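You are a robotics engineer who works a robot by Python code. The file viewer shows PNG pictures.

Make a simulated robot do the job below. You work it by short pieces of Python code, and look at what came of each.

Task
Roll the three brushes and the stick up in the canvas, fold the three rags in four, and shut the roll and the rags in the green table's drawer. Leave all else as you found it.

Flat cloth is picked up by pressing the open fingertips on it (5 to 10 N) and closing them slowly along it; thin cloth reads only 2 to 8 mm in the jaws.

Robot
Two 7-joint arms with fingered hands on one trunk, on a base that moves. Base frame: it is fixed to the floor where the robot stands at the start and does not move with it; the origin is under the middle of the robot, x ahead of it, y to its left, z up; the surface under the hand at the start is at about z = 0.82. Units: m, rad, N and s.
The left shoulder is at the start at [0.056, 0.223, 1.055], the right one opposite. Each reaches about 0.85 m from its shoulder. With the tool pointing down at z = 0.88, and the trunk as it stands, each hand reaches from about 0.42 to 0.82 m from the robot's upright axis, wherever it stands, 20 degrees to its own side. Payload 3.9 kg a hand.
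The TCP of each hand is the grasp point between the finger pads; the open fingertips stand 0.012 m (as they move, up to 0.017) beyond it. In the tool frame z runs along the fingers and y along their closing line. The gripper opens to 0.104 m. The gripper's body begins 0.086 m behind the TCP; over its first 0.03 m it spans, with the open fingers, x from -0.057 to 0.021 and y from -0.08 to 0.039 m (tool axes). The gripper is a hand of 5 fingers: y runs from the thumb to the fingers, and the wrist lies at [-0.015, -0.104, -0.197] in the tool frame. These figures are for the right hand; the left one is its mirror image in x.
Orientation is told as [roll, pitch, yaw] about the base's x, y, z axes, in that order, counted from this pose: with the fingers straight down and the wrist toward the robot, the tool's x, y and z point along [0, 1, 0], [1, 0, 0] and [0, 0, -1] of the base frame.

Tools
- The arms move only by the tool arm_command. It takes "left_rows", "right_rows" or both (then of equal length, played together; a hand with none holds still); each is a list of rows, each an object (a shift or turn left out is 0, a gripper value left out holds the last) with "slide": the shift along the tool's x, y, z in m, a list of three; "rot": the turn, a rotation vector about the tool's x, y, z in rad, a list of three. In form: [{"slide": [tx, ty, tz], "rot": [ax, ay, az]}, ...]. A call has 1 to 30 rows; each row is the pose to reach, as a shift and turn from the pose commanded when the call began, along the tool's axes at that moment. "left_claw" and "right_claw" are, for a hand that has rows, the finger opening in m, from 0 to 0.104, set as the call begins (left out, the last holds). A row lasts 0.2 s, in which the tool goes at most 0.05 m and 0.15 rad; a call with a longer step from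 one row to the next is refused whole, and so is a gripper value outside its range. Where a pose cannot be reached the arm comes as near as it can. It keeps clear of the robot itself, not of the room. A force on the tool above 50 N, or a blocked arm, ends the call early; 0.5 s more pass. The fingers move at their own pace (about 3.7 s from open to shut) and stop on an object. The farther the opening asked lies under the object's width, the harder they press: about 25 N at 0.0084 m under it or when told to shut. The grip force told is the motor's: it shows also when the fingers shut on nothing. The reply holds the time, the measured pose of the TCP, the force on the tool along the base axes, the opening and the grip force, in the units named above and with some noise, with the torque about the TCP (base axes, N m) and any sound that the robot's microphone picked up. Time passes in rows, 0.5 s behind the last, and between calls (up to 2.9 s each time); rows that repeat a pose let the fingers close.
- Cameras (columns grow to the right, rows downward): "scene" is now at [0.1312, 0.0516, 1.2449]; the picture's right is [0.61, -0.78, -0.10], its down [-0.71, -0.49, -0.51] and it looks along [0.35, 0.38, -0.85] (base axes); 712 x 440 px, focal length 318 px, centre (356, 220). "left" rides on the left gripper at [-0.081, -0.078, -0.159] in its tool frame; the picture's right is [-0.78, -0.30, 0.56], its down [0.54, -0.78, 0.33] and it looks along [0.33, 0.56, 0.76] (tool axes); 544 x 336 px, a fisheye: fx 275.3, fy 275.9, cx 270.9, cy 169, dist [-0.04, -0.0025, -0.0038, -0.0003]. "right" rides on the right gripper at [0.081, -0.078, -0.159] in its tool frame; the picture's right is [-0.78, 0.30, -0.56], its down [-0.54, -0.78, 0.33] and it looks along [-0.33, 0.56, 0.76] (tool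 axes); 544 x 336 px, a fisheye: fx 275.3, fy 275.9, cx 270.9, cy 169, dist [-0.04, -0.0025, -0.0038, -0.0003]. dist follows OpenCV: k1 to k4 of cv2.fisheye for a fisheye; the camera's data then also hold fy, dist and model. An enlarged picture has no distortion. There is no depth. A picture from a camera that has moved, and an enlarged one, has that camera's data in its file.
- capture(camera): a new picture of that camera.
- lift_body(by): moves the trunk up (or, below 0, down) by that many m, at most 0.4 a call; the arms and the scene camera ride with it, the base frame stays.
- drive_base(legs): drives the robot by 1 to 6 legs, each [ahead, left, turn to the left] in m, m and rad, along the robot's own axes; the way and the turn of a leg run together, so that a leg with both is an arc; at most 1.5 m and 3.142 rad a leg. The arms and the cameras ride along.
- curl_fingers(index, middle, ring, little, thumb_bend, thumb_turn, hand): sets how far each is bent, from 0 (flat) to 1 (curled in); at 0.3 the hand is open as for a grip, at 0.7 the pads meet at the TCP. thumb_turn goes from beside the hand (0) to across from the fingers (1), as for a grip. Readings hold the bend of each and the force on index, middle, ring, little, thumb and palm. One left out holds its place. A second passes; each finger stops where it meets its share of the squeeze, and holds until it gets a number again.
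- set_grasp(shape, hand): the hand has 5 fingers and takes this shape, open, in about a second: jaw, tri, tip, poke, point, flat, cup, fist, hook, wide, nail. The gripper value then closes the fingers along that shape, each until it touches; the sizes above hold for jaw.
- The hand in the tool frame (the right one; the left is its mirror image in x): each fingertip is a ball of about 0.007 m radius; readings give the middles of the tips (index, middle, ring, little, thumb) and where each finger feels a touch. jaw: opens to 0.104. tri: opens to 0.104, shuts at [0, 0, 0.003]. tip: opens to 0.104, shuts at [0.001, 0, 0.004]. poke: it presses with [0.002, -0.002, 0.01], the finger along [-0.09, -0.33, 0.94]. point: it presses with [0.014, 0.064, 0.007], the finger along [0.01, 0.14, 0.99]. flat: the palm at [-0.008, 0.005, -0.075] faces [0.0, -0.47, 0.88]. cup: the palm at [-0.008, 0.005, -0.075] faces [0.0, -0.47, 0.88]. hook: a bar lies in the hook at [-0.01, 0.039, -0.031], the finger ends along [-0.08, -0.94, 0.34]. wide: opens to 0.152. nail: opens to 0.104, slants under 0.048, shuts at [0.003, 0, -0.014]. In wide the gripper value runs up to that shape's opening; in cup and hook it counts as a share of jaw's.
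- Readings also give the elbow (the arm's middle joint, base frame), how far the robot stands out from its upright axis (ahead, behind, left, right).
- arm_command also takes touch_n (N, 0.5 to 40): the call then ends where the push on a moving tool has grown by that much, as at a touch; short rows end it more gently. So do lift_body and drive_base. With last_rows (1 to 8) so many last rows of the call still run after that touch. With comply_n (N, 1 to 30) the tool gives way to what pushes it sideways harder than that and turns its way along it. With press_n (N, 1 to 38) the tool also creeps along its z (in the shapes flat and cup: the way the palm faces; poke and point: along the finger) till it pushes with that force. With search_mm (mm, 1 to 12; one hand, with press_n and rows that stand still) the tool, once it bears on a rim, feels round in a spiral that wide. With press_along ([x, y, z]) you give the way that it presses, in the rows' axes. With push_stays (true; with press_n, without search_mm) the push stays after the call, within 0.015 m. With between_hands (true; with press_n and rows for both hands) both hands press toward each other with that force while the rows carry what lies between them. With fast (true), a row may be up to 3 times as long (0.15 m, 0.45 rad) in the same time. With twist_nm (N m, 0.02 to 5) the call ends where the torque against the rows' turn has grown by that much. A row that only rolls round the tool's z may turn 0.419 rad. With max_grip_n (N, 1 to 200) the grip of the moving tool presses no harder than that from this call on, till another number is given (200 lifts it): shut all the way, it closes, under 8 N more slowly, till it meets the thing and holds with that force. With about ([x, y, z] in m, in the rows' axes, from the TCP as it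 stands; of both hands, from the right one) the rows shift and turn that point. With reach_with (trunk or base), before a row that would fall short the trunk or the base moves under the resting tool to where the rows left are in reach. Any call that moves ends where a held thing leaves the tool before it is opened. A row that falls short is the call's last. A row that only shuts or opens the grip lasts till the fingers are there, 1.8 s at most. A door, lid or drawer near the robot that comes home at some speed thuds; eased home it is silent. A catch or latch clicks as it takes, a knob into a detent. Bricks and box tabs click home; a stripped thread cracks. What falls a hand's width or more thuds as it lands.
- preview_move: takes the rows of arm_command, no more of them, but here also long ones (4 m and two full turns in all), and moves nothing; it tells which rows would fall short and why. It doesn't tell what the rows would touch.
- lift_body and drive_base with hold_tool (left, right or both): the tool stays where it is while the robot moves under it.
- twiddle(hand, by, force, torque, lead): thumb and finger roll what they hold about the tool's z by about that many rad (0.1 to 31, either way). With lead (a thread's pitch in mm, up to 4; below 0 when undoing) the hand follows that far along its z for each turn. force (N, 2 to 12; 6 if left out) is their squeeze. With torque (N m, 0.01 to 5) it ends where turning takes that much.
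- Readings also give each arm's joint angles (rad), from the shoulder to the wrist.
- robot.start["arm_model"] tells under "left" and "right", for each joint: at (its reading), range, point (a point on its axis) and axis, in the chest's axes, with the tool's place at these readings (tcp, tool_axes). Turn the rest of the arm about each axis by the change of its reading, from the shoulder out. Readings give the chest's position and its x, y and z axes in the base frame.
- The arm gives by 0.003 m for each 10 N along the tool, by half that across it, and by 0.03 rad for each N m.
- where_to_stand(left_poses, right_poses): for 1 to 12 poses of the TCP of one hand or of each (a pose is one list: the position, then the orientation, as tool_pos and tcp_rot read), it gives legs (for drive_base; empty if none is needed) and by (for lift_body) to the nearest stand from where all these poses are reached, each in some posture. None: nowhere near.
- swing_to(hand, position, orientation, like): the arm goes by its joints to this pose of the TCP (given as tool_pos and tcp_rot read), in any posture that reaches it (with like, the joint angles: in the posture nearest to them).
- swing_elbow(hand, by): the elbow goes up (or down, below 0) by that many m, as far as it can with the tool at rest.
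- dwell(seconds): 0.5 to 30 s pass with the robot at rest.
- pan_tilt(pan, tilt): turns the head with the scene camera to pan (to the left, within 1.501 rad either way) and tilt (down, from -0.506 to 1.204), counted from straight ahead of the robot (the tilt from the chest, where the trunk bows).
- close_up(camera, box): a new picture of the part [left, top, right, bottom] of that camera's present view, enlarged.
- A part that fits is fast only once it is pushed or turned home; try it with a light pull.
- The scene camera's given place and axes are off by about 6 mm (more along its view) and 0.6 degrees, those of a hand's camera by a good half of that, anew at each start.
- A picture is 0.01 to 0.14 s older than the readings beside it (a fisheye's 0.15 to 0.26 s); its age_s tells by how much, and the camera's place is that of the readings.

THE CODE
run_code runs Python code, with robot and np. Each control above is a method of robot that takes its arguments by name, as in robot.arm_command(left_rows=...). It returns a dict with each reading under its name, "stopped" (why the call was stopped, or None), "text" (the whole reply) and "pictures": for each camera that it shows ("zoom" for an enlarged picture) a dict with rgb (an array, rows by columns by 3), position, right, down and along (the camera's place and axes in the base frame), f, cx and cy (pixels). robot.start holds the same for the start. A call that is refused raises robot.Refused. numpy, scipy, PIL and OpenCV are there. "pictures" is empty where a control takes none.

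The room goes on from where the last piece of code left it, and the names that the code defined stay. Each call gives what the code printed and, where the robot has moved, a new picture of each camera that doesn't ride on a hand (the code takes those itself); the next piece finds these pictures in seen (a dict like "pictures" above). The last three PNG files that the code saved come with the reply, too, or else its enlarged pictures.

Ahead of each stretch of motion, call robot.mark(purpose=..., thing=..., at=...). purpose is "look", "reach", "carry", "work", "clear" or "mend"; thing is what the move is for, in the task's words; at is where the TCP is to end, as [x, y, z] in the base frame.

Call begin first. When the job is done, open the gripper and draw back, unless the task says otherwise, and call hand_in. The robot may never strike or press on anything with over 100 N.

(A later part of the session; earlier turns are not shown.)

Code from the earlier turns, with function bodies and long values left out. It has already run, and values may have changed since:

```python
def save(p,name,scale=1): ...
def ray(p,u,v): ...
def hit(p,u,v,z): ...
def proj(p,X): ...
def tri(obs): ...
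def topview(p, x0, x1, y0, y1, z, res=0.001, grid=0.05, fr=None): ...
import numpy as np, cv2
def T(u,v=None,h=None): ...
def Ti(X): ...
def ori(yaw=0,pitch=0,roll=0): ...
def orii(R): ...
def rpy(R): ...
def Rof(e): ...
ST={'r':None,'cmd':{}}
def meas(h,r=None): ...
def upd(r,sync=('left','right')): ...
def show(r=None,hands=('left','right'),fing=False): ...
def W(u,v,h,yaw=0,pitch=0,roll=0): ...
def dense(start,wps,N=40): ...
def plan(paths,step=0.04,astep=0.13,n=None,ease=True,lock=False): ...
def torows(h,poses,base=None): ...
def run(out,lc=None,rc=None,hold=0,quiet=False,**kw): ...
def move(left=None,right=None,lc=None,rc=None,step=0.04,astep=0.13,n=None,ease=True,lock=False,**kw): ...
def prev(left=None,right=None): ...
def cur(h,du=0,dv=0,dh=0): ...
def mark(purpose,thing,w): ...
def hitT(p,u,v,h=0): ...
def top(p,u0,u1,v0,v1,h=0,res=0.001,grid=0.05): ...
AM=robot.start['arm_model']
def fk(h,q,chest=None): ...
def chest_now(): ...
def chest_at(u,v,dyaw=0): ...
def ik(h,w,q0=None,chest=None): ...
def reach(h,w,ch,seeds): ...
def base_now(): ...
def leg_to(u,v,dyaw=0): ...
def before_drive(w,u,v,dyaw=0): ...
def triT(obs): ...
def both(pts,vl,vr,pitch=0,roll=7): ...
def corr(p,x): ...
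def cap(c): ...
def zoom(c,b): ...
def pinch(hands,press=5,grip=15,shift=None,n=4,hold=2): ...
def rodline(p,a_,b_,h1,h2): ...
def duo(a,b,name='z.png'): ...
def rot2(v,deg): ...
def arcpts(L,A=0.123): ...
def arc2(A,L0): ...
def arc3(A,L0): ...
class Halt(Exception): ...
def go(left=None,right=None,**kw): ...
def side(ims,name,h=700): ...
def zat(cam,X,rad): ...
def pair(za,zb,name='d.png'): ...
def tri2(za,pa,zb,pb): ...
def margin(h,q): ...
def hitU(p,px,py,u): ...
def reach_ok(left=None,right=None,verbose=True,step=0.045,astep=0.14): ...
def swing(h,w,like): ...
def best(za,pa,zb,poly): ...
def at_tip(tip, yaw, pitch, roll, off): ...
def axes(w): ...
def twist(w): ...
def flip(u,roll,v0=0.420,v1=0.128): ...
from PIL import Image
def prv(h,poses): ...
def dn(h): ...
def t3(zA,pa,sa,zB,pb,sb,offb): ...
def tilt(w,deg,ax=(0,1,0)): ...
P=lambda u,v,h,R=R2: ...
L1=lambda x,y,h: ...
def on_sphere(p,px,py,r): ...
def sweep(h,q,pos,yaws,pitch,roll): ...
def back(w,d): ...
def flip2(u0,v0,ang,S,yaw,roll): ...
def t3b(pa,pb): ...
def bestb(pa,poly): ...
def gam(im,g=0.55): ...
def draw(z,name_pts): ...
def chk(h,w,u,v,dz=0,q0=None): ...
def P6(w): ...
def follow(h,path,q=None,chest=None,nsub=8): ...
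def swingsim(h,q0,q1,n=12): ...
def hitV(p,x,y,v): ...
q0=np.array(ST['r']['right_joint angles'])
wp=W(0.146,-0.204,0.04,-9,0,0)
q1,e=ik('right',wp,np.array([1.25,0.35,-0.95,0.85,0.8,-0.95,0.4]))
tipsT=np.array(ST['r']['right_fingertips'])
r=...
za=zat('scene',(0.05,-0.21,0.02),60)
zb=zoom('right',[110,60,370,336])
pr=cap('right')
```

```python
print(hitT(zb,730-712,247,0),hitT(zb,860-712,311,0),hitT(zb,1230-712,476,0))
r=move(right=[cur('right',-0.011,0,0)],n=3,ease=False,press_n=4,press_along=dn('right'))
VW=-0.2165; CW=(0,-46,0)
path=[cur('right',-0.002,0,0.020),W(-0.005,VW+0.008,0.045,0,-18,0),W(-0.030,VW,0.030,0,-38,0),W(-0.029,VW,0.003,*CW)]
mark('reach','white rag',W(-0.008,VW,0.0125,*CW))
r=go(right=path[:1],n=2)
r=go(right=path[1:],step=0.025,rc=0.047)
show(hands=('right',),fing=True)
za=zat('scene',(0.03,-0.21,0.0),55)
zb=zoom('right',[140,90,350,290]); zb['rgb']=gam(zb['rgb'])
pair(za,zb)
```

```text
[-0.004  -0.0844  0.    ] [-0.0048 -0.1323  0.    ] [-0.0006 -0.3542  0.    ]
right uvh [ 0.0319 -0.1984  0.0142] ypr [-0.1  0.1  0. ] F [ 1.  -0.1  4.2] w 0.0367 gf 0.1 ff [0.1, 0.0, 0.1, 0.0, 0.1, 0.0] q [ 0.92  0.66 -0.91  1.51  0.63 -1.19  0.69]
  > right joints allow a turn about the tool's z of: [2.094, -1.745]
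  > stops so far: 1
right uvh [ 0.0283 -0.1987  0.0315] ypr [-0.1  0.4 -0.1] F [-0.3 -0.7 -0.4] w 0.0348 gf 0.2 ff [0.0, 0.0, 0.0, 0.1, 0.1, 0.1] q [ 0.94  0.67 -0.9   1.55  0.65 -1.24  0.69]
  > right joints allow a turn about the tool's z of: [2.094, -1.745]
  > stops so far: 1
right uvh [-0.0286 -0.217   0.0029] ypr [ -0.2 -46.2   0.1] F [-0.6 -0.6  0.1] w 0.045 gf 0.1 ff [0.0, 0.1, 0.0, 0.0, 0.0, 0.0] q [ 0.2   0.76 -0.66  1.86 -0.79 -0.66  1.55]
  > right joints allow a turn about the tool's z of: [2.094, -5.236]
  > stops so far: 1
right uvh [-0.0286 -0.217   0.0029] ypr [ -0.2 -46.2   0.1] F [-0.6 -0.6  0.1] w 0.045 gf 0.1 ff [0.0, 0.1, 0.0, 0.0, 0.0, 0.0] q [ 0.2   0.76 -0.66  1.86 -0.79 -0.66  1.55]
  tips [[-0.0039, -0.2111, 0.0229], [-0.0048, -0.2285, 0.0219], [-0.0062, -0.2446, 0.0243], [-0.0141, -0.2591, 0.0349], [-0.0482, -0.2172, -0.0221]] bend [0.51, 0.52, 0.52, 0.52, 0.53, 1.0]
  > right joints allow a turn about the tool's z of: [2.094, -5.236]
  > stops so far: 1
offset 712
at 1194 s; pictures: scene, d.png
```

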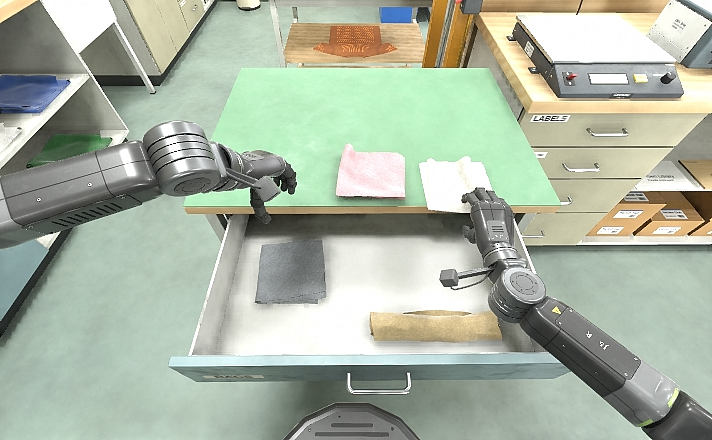

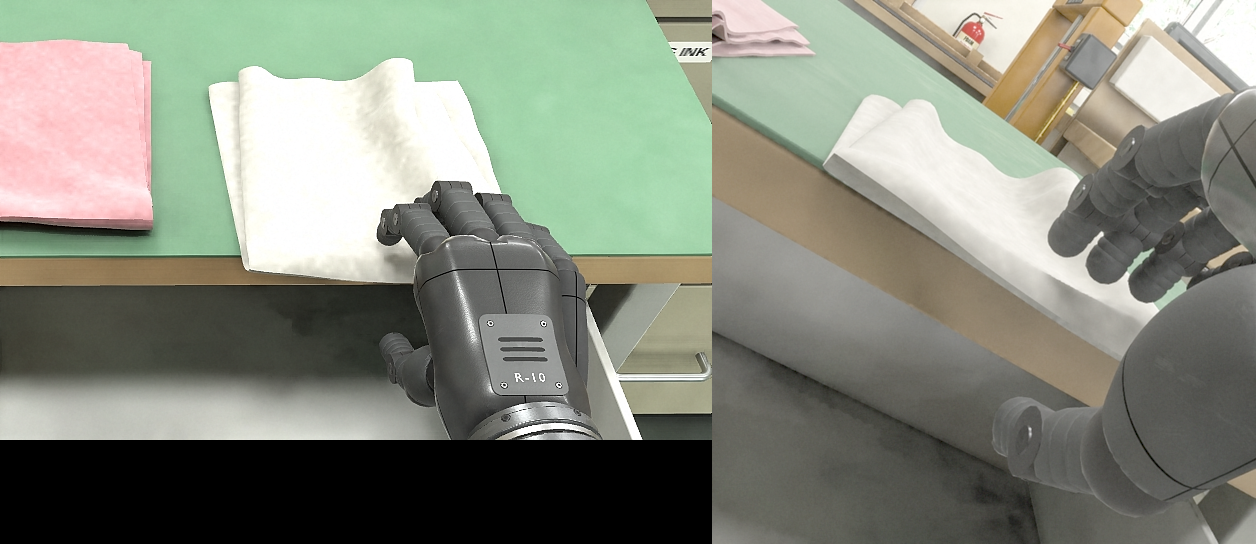

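```python
print(hitT(za,400,283,0.003),hitT(za,200,257,0.0),hitU(zb,1050-712,315,-0.02),hitU(zb,740-712,117,-0.003))
path=[W(-0.012,VW,0.003,*CW),W(0.002,VW,0.004,*CW),W(0.0045,VW,0.012,*CW),W(0.0045,VW,0.024,*CW)]
r=go(right=path,n=7)
r=go(right=[W(-0.0085,VW,0.0145,*CW)],n=7,ease=False,rc=0.0,max_grip_n=12)
r=move(right=[cur('right')],n=2,ease=False)
show(hands=('right',),fing=True)
za=zat('scene',(0.03,-0.21,0.0),55)
zb=zoom('right',[140,90,350,290]); zb['rgb']=gam(zb['rgb'])
pair(za,zb)
```

```text
[-0.0207 -0.2233  0.003 ] [-0.0001 -0.1162  0.    ] [-0.02   -0.2176  0.003 ] [-0.003  -0.1079  0.0003]
right uvh [ 0.0043 -0.2162  0.0247] ypr [ -0.2 -46.2   0.1] F [-0.6 -1.  -0.4] w 0.045 gf 0.1 ff [0.0, 0.0, 0.0, 0.0, 0.1, 0.0] q [ 0.32  0.74 -0.68  1.81 -0.66 -0.66  1.46]
  > right joints allow a turn about the tool's z of: [2.618, -5.236]
  > stops so far: 1
right uvh [-0.0078 -0.2166  0.0141] ypr [  0.9 -46.2  -0.6] F [-0.7 -1.6  1.3] w 0.0 gf 11.8 ff [0.0, 0.1, 0.0, 0.0, 0.0, 0.0] q [ 0.27  0.75 -0.66  1.82 -0.72 -0.64  1.48]
  > right joints allow a turn about the tool's z of: [2.269, -5.236]
  > stops so far: 1
right uvh [-0.0077 -0.2165  0.0141] ypr [  0.9 -46.1  -0.5] F [-0.7 -1.7  1.5] w 0.0 gf 11.6 ff [0.0, 0.1, 0.1, 0.0, 0.1, 0.1] q [ 0.27  0.75 -0.66  1.82 -0.72 -0.64  1.48]
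  > right joints allow a turn about the tool's z of: [2.269, -5.236]
  > stops so far: 1
right uvh [-0.0077 -0.2165  0.0141] ypr [  0.9 -46.1  -0.5] F [-0.7 -1.7  1.5] w 0.0 gf 11.6 ff [0.0, 0.1, 0.1, 0.0, 0.1, 0.1] q [ 0.27  0.75 -0.66  1.82 -0.72 -0.64  1.48]
  tips [[-0.0014, -0.2072, 0.0132], [-0.0, -0.2273, 0.0143], [-0.0068, -0.2446, 0.0151], [-0.0145, -0.2595, 0.0233], [-0.0107, -0.2143, 0.0038]] bend [0.67, 0.7, 0.71, 0.72, 0.7, 1.0]
  > right joints allow a turn about the tool's z of: [2.269, -5.236]
  > stops so far: 1
offset 712
at 1201 s; pictures: scene, d.png
```

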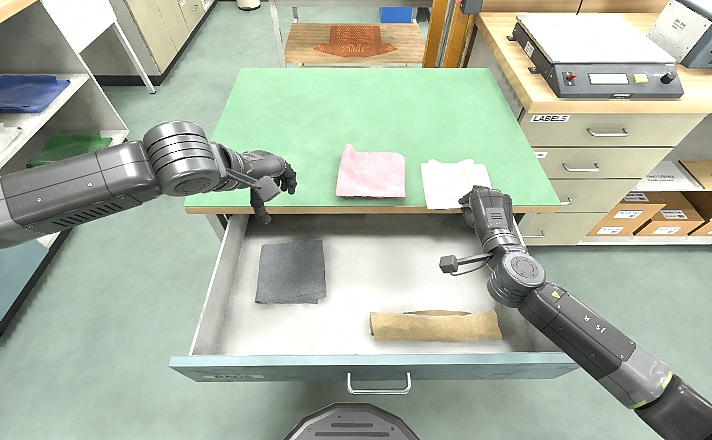

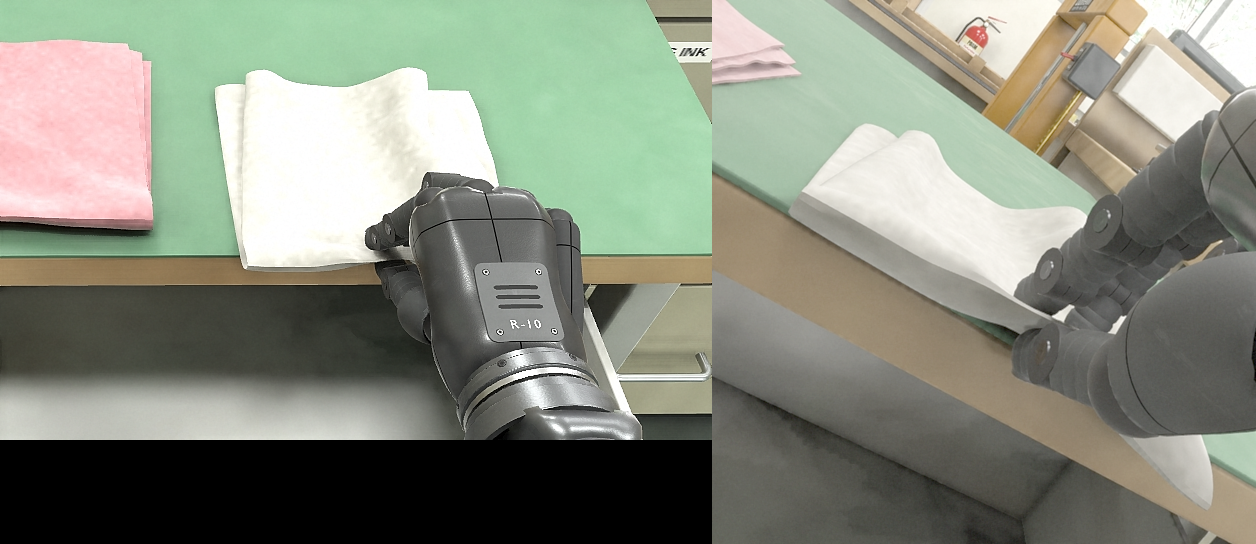

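```python
zb=zoom('right',[240,170,320,250]); zb['rgb']=gam(zb['rgb'])
za=zat('scene',(-0.008,-0.21,0.01),22)
pair(za,zb)
for i,t in enumerate(ST['r']['right_fingertips']):
    m=meas(ST['r'],'right') if False else None
X=[T(-0.0014,-0.2072,0.0132),T(0,-0.2273,0.0143),T(-0.0107,-0.2143,0.0038)]
print([np.round(proj(zb,x)) for x in X],[np.round(proj(za,x)) for x in X])
```

```text
offset 712
[array([108., 272.]), array([254., 347.]), array([120., 413.])] [array([338., 190.]), array([429., 183.]), array([367., 250.])]
at 1205 s; pictures: d.png
```

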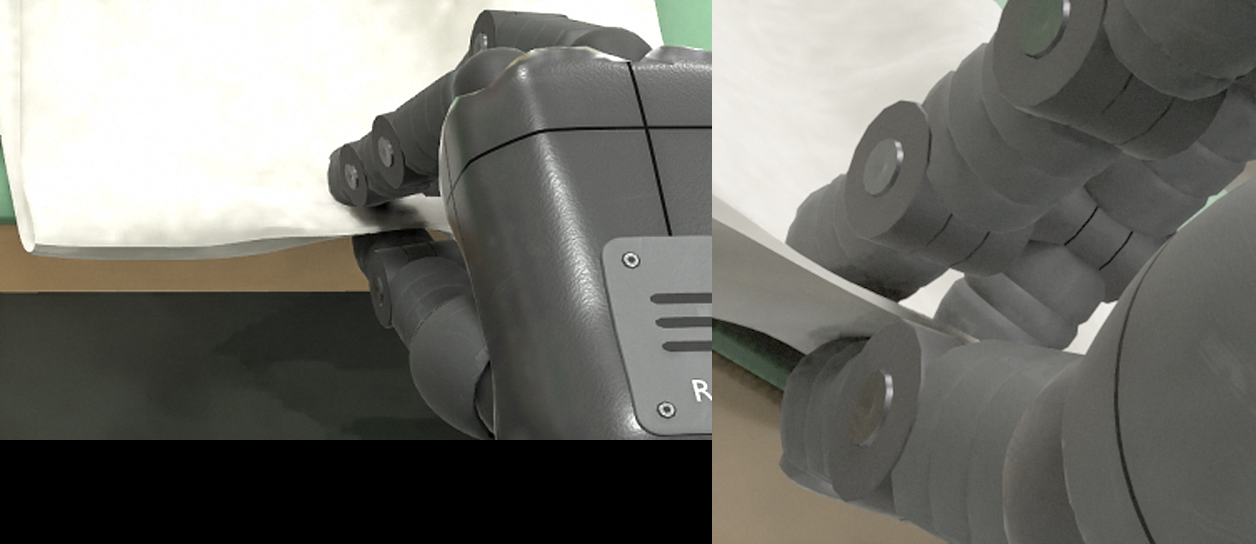

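```python
UW=-0.09
lift=[W(-0.008,VW,0.05,0,-42,0),W(-0.002,VW,0.10,0,-32,0),W(-0.005,VW,0.15,0,-22,0),W(-0.04,-0.205,0.18,5,-16,0)]
turn=[W(-0.085,-0.14,0.16,38,-18,0),W(UW,-0.04,0.10,75,-22,0),W(UW,0.02,0.045,90,-25,0)]
lay=[W(UW,-0.04,-0.012,90,-30,0),W(UW,-0.105,-0.068,90,-30,0),W(UW,-0.17,-0.103,90,-20,0),W(UW,-0.256,-0.114,90,-5,0)]
print(reach_ok(right=lift+turn+lay)); follow('right',lift+turn+lay)
mark('carry','white rag',lay[-1])
r=go(right=lift,step=0.02)
show(hands=('right',))
za=zat('scene',(-0.04,-0.2,0.10),80)
zb=zoom('right',[60,20,380,330]); zb['rgb']=gam(zb['rgb'])
pair(za,zb)
```

```text
True
[-0.008 -0.217  0.05 ] 0.0 0.58 [ 0.38  0.83 -0.72  1.93 -0.43 -0.77  1.32]
[-0.002 -0.217  0.1  ] 0.0 0.5 [ 0.63  0.9  -0.78  2.01  0.06 -0.97  1.08]
[-0.005 -0.217  0.15 ] 0.0 0.5 [ 0.86  0.9  -0.78  2.02  0.44 -1.19  0.9 ]
[-0.04  -0.205  0.18 ] 0.0 0.42 [ 0.95  0.95 -0.76  2.09  0.68 -1.31  0.81]
[-0.085 -0.14   0.16 ] 0.0 0.4 [ 0.88  1.03 -0.78  2.11  1.09 -0.93  0.28]
[-0.09 -0.04  0.1 ] 0.0 0.76 [ 0.87  0.73 -0.86  1.76  1.66 -0.94 -0.68]
[-0.09   0.02   0.045] 0.0 0.9 [ 0.86  0.5  -0.89  1.47  1.8  -1.06 -1.08]
[-0.09  -0.04  -0.012] 0.0 0.87 [ 0.72  0.55 -0.79  1.31  1.96 -1.13 -1.41]
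[-0.09  -0.105 -0.068] 0.0 0.75 [ 0.67  0.56 -0.74  1.09  2.03 -1.26 -1.65]
[-0.09  -0.17  -0.103] 0.0 0.72 [ 0.7   0.62 -0.79  1.01  1.94 -1.28 -1.7 ]
[-0.09  -0.256 -0.114] 0.0 0.72 [ 0.76  0.73 -0.87  1.02  1.79 -1.29 -1.65]
right uvh [-0.0383 -0.2042  0.1793] ypr [  5.3 -15.9  -0.1] F [-0.6 -0.6 -0.5] w 0.0 gf 11.7 ff [0.0, 0.0, 0.1, 0.0, 0.0, 0.0] q [ 0.97  0.96 -0.78  2.09  0.69 -1.3   0.82]
  > right joints allow a turn about the tool's z of: [2.094, -3.665]
  > stops so far: 1
right uvh [-0.0383 -0.2042  0.1793] ypr [  5.3 -15.9  -0.1] F [-0.6 -0.6 -0.5] w 0.0 gf 11.7 ff [0.0, 0.0, 0.1, 0.0, 0.0, 0.0] q [ 0.97  0.96 -0.78  2.09  0.69 -1.3   0.82]
  > right joints allow a turn about the tool's z of: [2.094, -3.665]
  > stops so far: 1
offset 712
at 1215 s; pictures: scene, d.png
```

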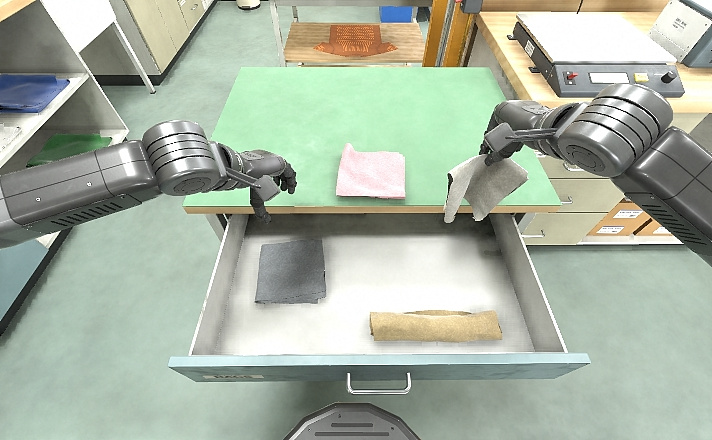

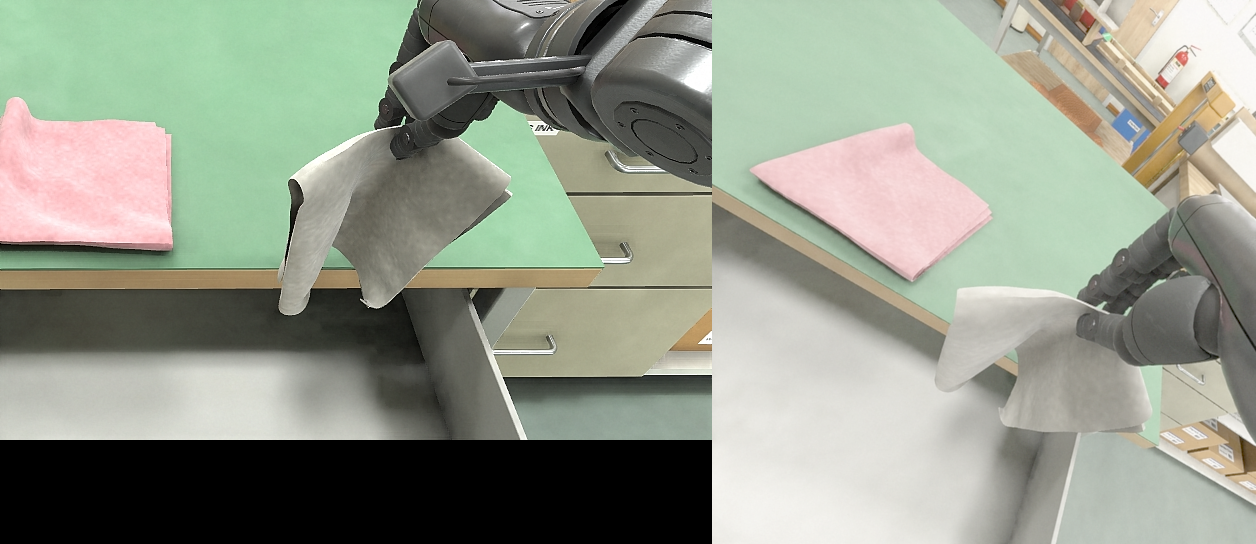

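```python
w=ST['cmd']['right']
for nm,a,b in [('BL',(290,315),(233,390)),('BR',(362,302),(289,412)),('BR2',(378,308),(296,430)),('SL',(290,182),(246,290)),('SR',(511,178),(440,420)),('mid',(335,243),(303,352))]:
    X,e=triT([(za,*a),(zb,*b)]); print(nm,np.round(X-Ti(w[0]),3),e)
zl=zat('left',(-0.04,-0.2,0.10),70); zl['rgb']=gam(zl['rgb']); save(zl,'c.png',1)
```

```text
BL [-0.025  0.036 -0.157] [0.0002, 0.0002]
BR [-0.026 -0.013 -0.14 ] [0.0001, 0.0001]
BR2 [-0.038 -0.021 -0.132] [0.0013, 0.0013]
SL [-0.034  0.074 -0.011] [0.0015, 0.0015]
SR [-0.044 -0.054  0.001] [0.0001, 0.0001]
mid [ 0.016  0.004 -0.122] [0.0009, 0.0009]
at 1215 s; pictures: c.png
```

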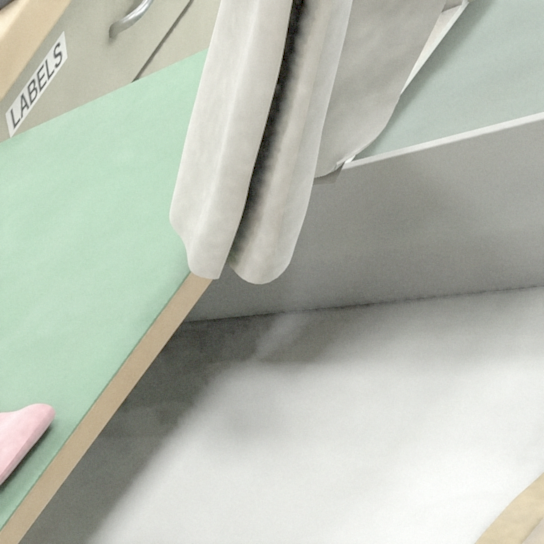

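```python
turn=[W(-0.085,-0.14,0.16,38,-6,0),W(UW,-0.04,0.10,75,6,0),W(UW,0.025,0.045,90,14,0)]
r=go(right=turn,step=0.03)
show(hands=('right',))
za=zat('scene',(UW,0.02,-0.04),70)
zb=zoom('right',[60,20,380,330]); zb['rgb']=gam(zb['rgb'])
pair(za,zb)
zl=zat('left',(UW,0.02,-0.04),80); zl['rgb']=gam(zl['rgb']); save(zl,'c.png',1)
```

```text
right uvh [-0.0904  0.0251  0.045 ] ypr [90.  14.   0.1] F [-0.4 -0.5 -0.4] w 0.0 gf 12.1 ff [0.0, 0.0, 0.0, 0.1, 0.0, 0.0] q [ 1.18  0.31 -1.18  1.46  1.34 -1.4  -0.55]
  > right joints allow a turn about the tool's z of: [2.443, -1.396]
  > stops so far: 1
right uvh [-0.0904  0.0251  0.045 ] ypr [90.  14.   0.1] F [-0.4 -0.5 -0.4] w 0.0 gf 12.1 ff [0.0, 0.0, 0.0, 0.1, 0.0, 0.0] q [ 1.18  0.31 -1.18  1.46  1.34 -1.4  -0.55]
  > right joints allow a turn about the tool's z of: [2.443, -1.396]
  > stops so far: 1
offset 712
at 1222 s; pictures: scene, d.png, c.png
```

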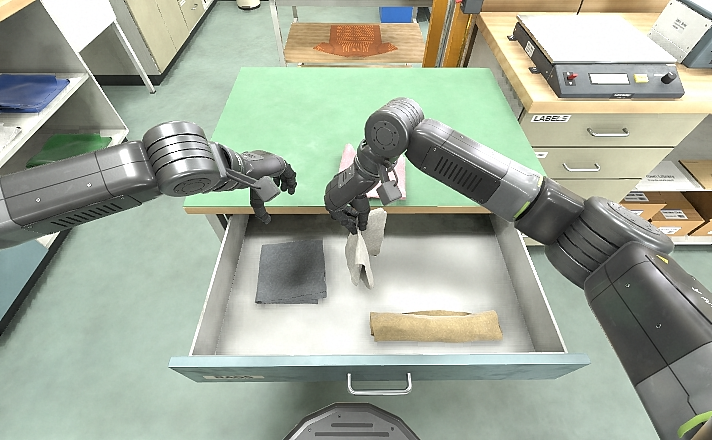

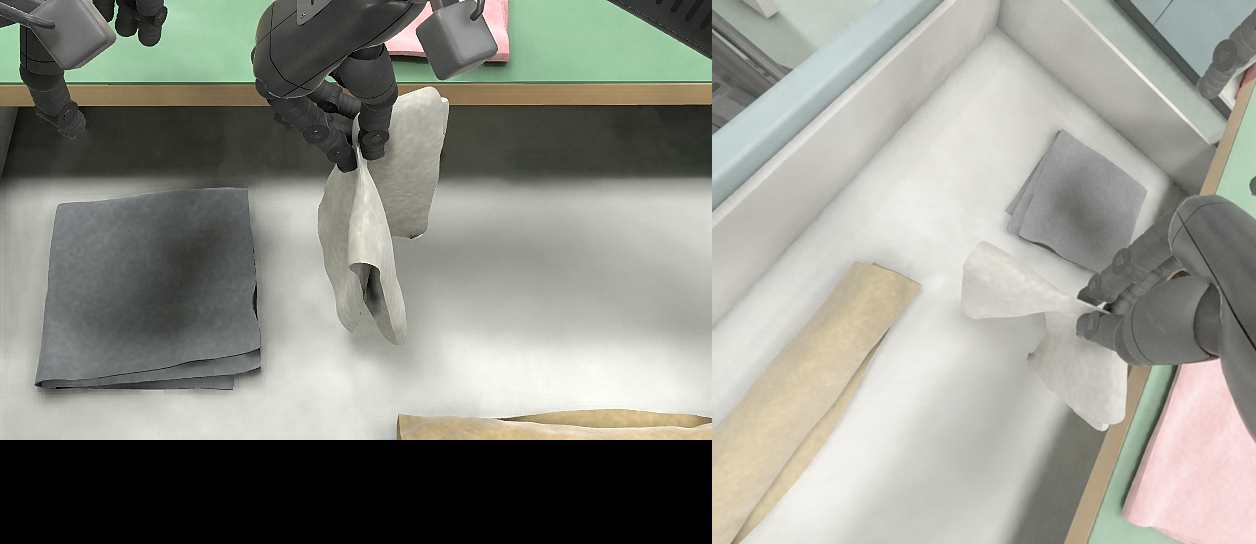

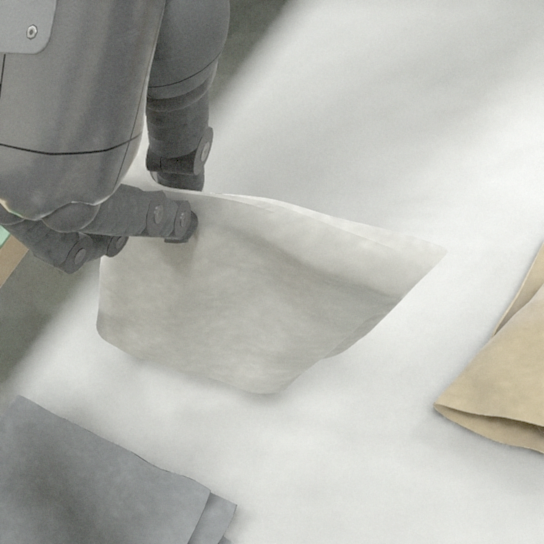

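```python
lay=[W(UW,-0.01,0.008,90,11,0),W(UW,-0.06,-0.038,90,0,0),W(UW,-0.115,-0.074,90,-14,0),W(UW,-0.18,-0.103,90,-16,0),W(UW,-0.256,-0.114,90,-5,0)]
r=go(right=lay[:3],step=0.02)
show(hands=('right',))
za=zat('scene',(UW,-0.07,-0.11),60)
zb=zoom('right',[60,20,380,330]); zb['rgb']=gam(zb['rgb'])
pair(za,zb)
zl=zat('left',(UW,-0.05,-0.11),70); zl['rgb']=gam(zl['rgb']); save(zl,'c.png',1)
```

```text
right uvh [-0.0896 -0.1156 -0.074 ] ypr [ 89.8 -13.7  -0.3] F [-0.6 -0.3 -0.5] w 0.0 gf 12.6 ff [0.0, 0.0, 0.0, 0.0, 0.1, 0.1] q [ 0.74  0.64 -0.88  1.27  1.79 -1.16 -1.4 ]
  > right joints allow a turn about the tool's z of: [2.967, -1.92]
  > stops so far: 1
right uvh [-0.0896 -0.1156 -0.074 ] ypr [ 89.8 -13.7  -0.3] F [-0.6 -0.3 -0.5] w 0.0 gf 12.6 ff [0.0, 0.0, 0.0, 0.0, 0.1, 0.1] q [ 0.74  0.64 -0.88  1.27  1.79 -1.16 -1.4 ]
  > right joints allow a turn about the tool's z of: [2.967, -1.92]
  > stops so far: 1
offset 712
at 1232 s; pictures: scene, d.png, c.png
```

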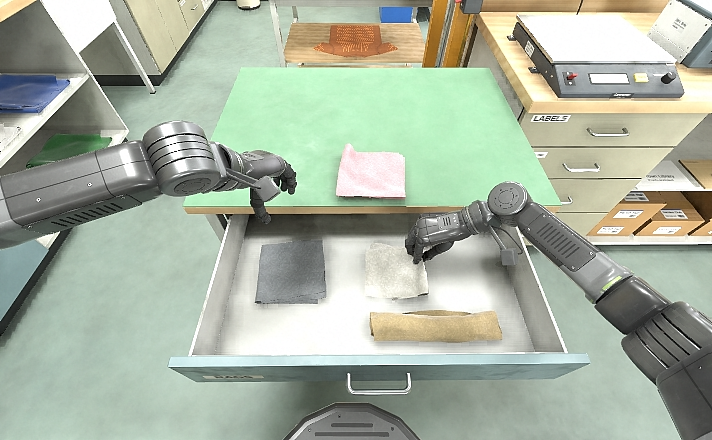

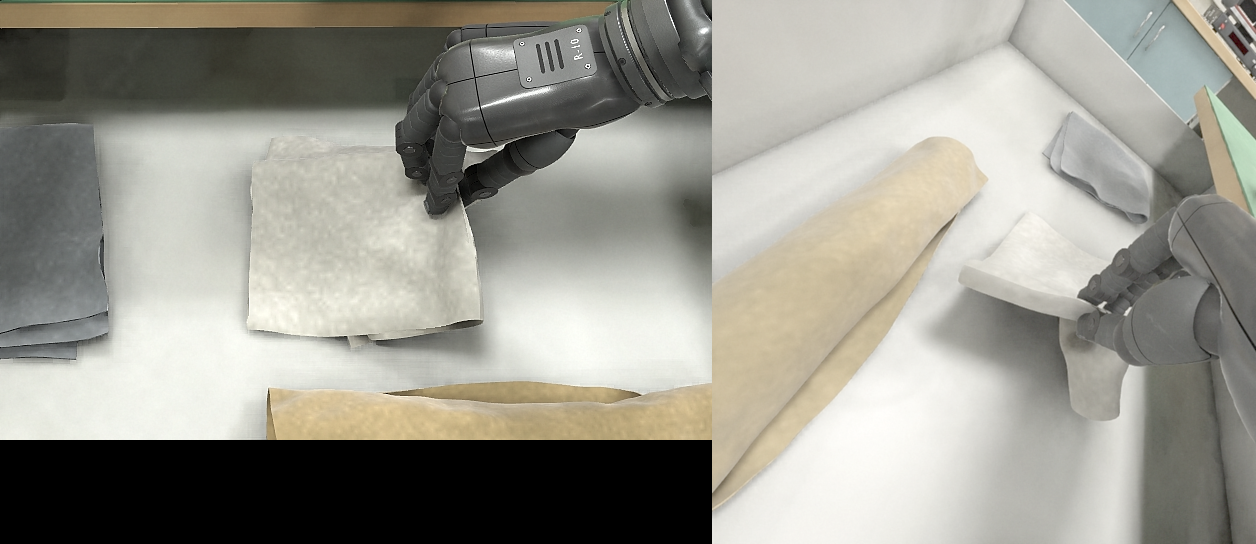

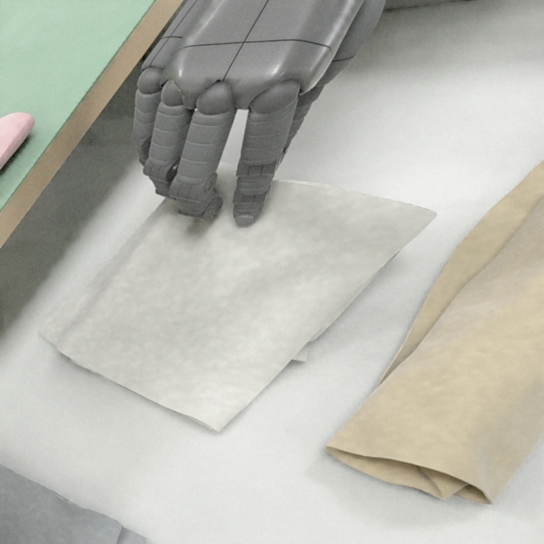

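```python
za2=zat('scene',(-0.15,-0.06,-0.13),25); za2['rgb']=gam(za2['rgb'])
zl2=zat('left',(-0.15,-0.06,-0.13),28); zl2['rgb']=gam(zl2['rgb'])
pair(za2,zl2)
zb2=zoom('right',[190,130,330,270]); zb2['rgb']=gam(zb2['rgb']); save(zb2,'c.png',1.5)
```

```text
offset 712
at 1237 s; pictures: d.png, c.png
```

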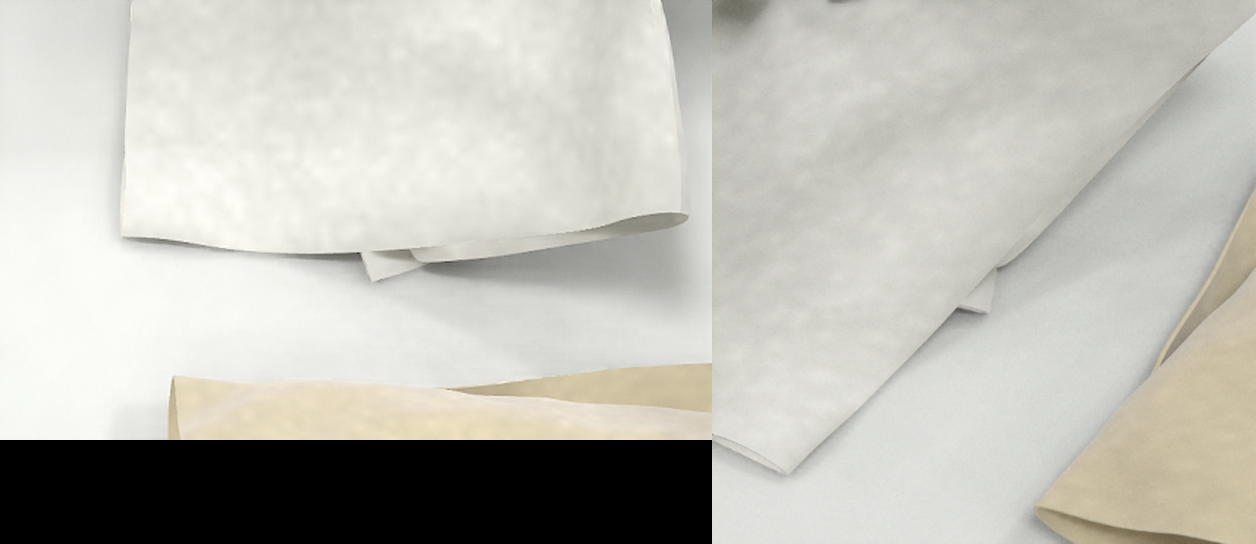

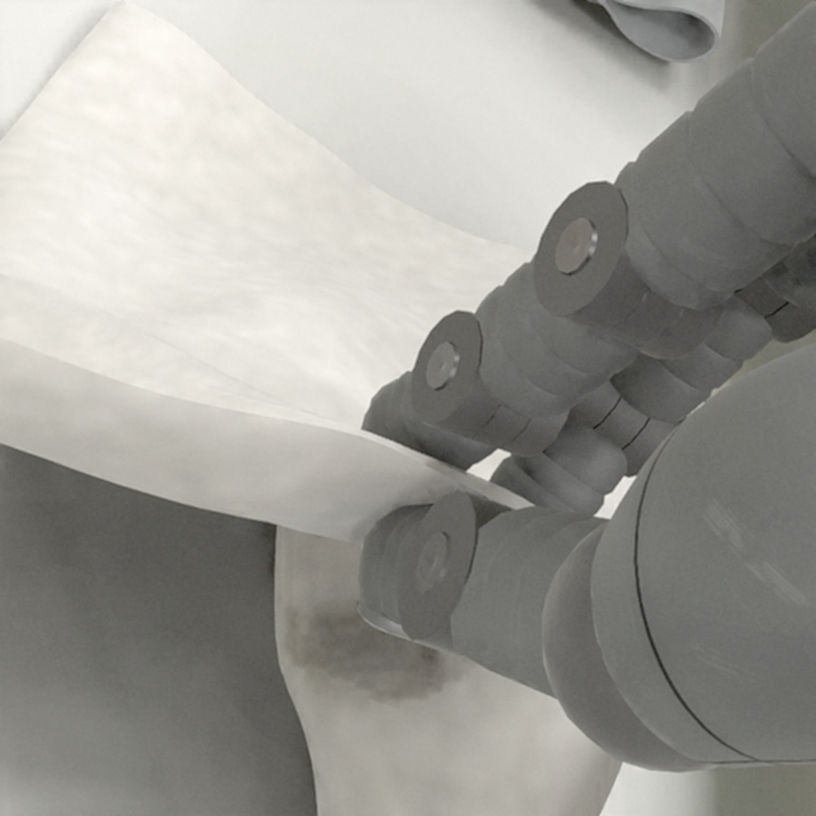

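```python
pts={}
for nm,a,b in [('bend',(414,260),(286,268)),('corner',(375,281),(276,314)),('topcorner',(122,238),(78,473))]:
    pts[nm]=triT([(za2,*a),(zl2,*b)]); print(nm,pts[nm])
print('spine end',triT([(za,482,321),(zl,437,213)]))
print('far corners',triT([(za,272,137),(zl,38,335)]))
```

```text
bend (array([-0.1575, -0.0753, -0.1393]), [0.0001, 0.0001])
corner (array([-0.1612, -0.0651, -0.145 ]), [0.0007, 0.0007])
topcorner (array([-0.1494, -0.0001, -0.1438]), [0.0, 0.0])
spine end (array([-0.1695, -0.1337, -0.0854]), [0.0006, 0.0006])
far corners (array([-0.0046, -0.0194, -0.1465]), [0.0023, 0.0023])
at 1237 s; pictures: none, as the robot has not moved
```

```python
mark('mend','white rag',W(UW,-0.14,-0.028,90,-4,0))
r=go(right=[W(UW,-0.128,-0.05,90,-9,0),W(UW,-0.138,-0.028,90,-4,0)],step=0.012)
show(hands=('right',))
za=zat('scene',(UW,-0.09,-0.10),55); za['rgb']=gam(za['rgb'])
zb=zoom('right',[60,20,380,330]); zb['rgb']=gam(zb['rgb'])
pair(za,zb)
zl=zat('left',(UW,-0.09,-0.10),60); zl['rgb']=gam(zl['rgb']); save(zl,'c.png',1)
```

```text
right uvh [-0.0903 -0.1389 -0.0277] ypr [90.  -4.2  0.3] F [-0.2 -0.6 -0.2] w 0.0 gf 11.8 ff [0.0, 0.0, 0.0, 0.0, 0.0, 0.0] q [ 0.87  0.72 -0.96  1.42  1.68 -1.22 -1.17]
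  > right joints allow a turn about the tool's z of: [2.618, -2.094]
  > stops so far: 1
right uvh [-0.0903 -0.1389 -0.0277] ypr [90.  -4.2  0.3] F [-0.2 -0.6 -0.2] w 0.0 gf 11.8 ff [0.0, 0.0, 0.0, 0.0, 0.0, 0.0] q [ 0.87  0.72 -0.96  1.42  1.68 -1.22 -1.17]
  > right joints allow a turn about the tool's z of: [2.618, -2.094]
  > stops so far: 1
offset 712
at 1242 s; pictures: scene, d.png, c.png
```

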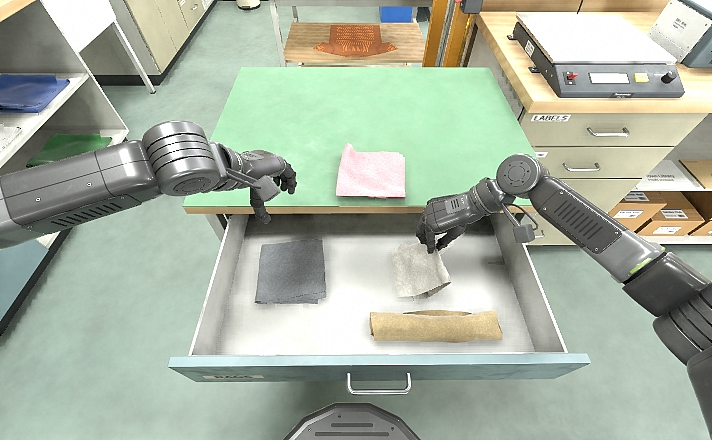

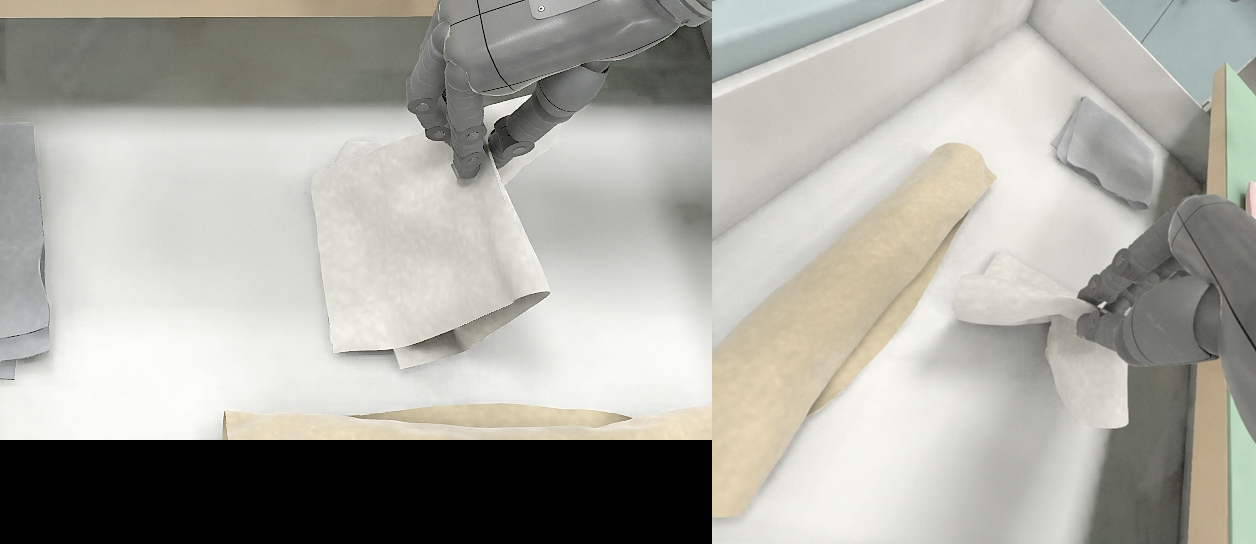

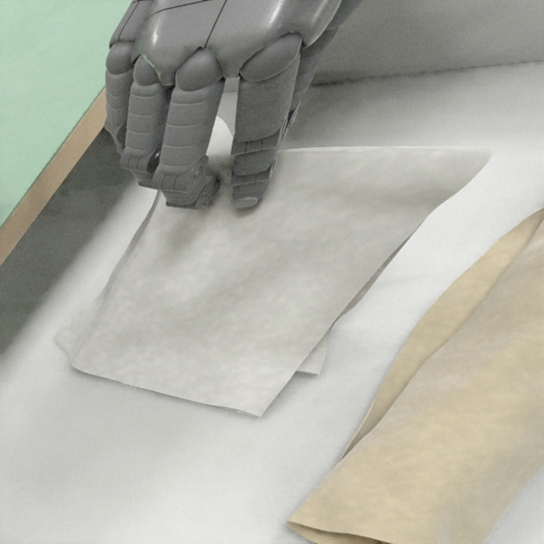

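```python
c_=triT([(za,402,368),(zl,320,375)]); t_=triT([(za,334,352),(zl,261,417)]); s_=triT([(za,549,293),(zl,490,153)])
print(c_,t_,s_,np.linalg.norm(c_[0]-s_[0]),np.linalg.norm(t_[0]-s_[0]))
za2=zat('scene',(-0.15,-0.11,-0.11),28); za2['rgb']=gam(za2['rgb'])
zb2=zoom('right',[190,130,330,270]); zb2['rgb']=gam(zb2['rgb'])
pair(za2,zb2)
```

```text
(array([-0.1627, -0.1133, -0.1429]), [0.001, 0.001]) (array([-0.1531, -0.0755, -0.1424]), [0.0007, 0.0007]) (array([-0.1664, -0.1715, -0.0416]), [0.0002, 0.0002]) 0.11687712398552423 0.13983685353833417
offset 712
at 1247 s; pictures: d.png
```

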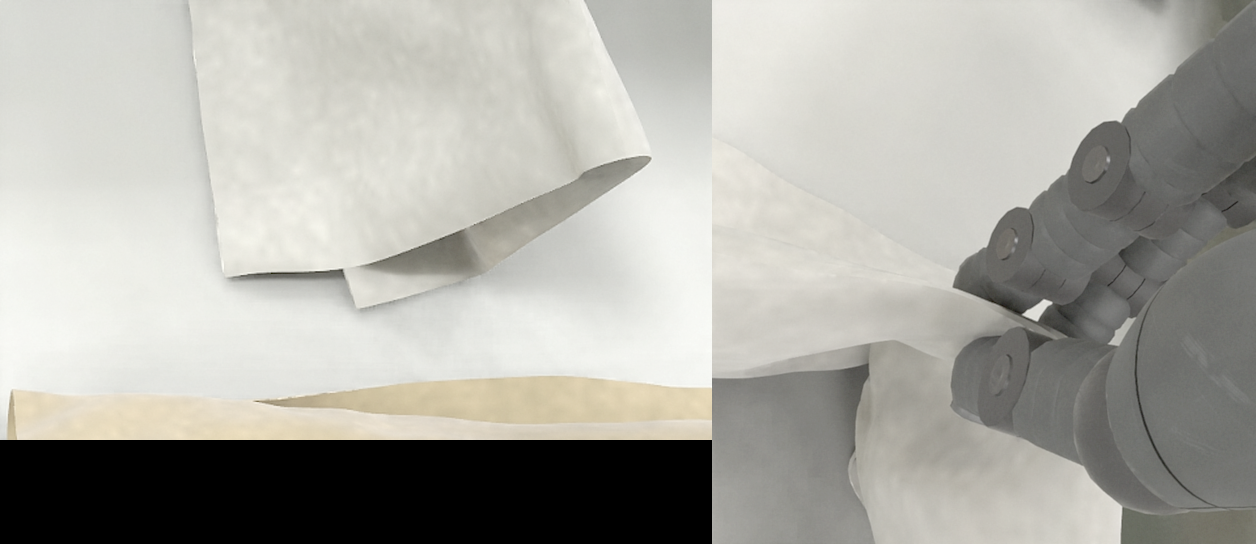

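```python
lay2=[W(UW,-0.185,-0.033,90,-12,0),W(UW,-0.218,-0.068,90,-14,0),W(UW,-0.242,-0.098,90,-9,0),W(UW,-0.259,-0.113,90,-3,0)]
mark('carry','white rag',lay2[-1])
r=go(right=lay2,step=0.013)
show(hands=('right',))
za=zat('scene',(UW,-0.19,-0.13),55); za['rgb']=gam(za['rgb'])
zb=zoom('right',[60,20,380,330]); zb['rgb']=gam(zb['rgb'])
pair(za,zb)
zl=zat('left',(UW,-0.19,-0.13),50); zl['rgb']=gam(zl['rgb']); save(zl,'c.png',1)
```

```text
right uvh [-0.0888 -0.2591 -0.1128] ypr [90.2 -3.   0.1] F [-0.4 -0.5 -0.3] w 0.0 gf 12.0 ff [0.0, 0.1, 0.0, 0.1, 0.0, 0.0] q [ 0.79  0.75 -0.91  1.04  1.78 -1.27 -1.63]
  > right joints allow a turn about the tool's z of: [4.887, -1.571]
  > stops so far: 1
right uvh [-0.0888 -0.2591 -0.1128] ypr [90.2 -3.   0.1] F [-0.4 -0.5 -0.3] w 0.0 gf 12.0 ff [0.0, 0.1, 0.0, 0.1, 0.0, 0.0] q [ 0.79  0.75 -0.91  1.04  1.78 -1.27 -1.63]
  > right joints allow a turn about the tool's z of: [4.887, -1.571]
  > stops so far: 1
offset 712
at 1254 s; pictures: scene, d.png, c.png
```

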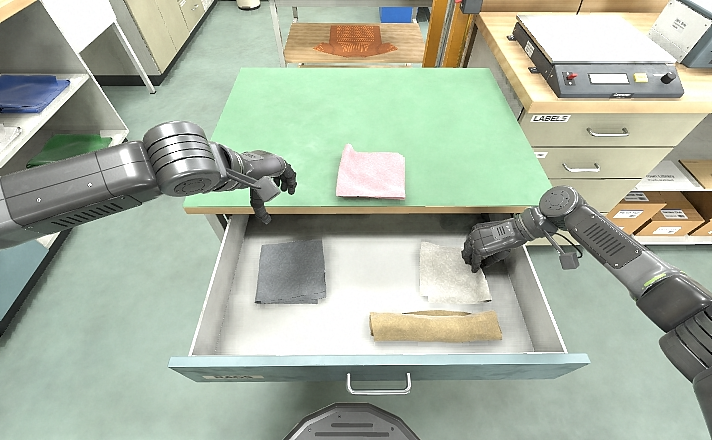

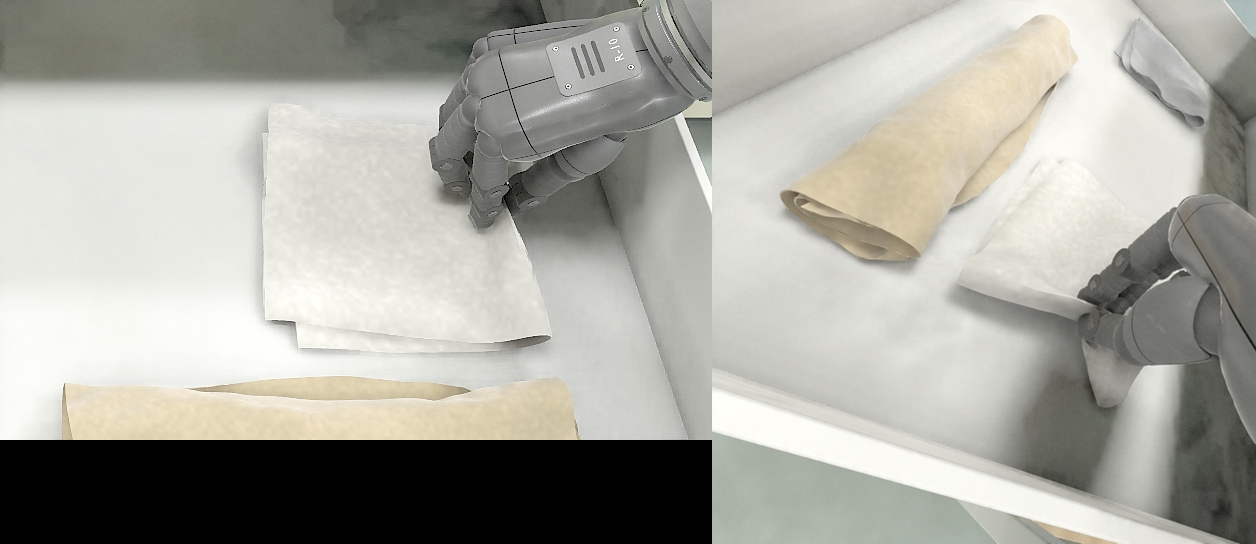

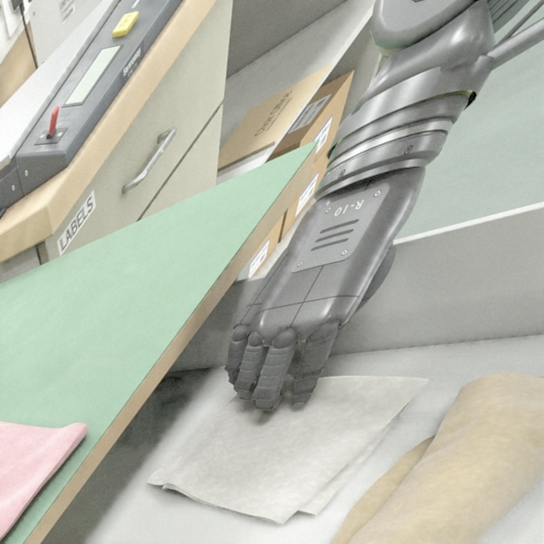

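```python
mark('clear','white rag',W(-0.12,-0.27,0.10,50,0,0))
r=go(right=[cur('right',0,-0.003,0.0)],n=7,ease=False,rc=0.058)
za=zat('scene',(UW,-0.19,-0.13),55); za['rgb']=gam(za['rgb'])
zb=zoom('right',[60,20,380,330]); zb['rgb']=gam(zb['rgb'])
pair(za,zb)
zp=zat('scene',(0.1,-0.02,0),55)
Image.fromarray(top(zp,-0.02,0.24,-0.14,0.12,0.008,0.0004)).save('b.png')
```

```text
right uvh [-0.0885 -0.2608 -0.1131] ypr [90.2 -3.1  0.1] F [-0.7 -0.4 -0.2] w 0.0582 gf 0.0 ff [0.1, 0.1, 0.0, 0.1, 0.0, 0.0] q [ 0.79  0.75 -0.91  1.03  1.78 -1.28 -1.63]
  > right joints allow a turn about the tool's z of: [4.887, -1.571]
  > stops so far: 1
offset 712
at 1257 s; pictures: scene, d.png, b.png
```

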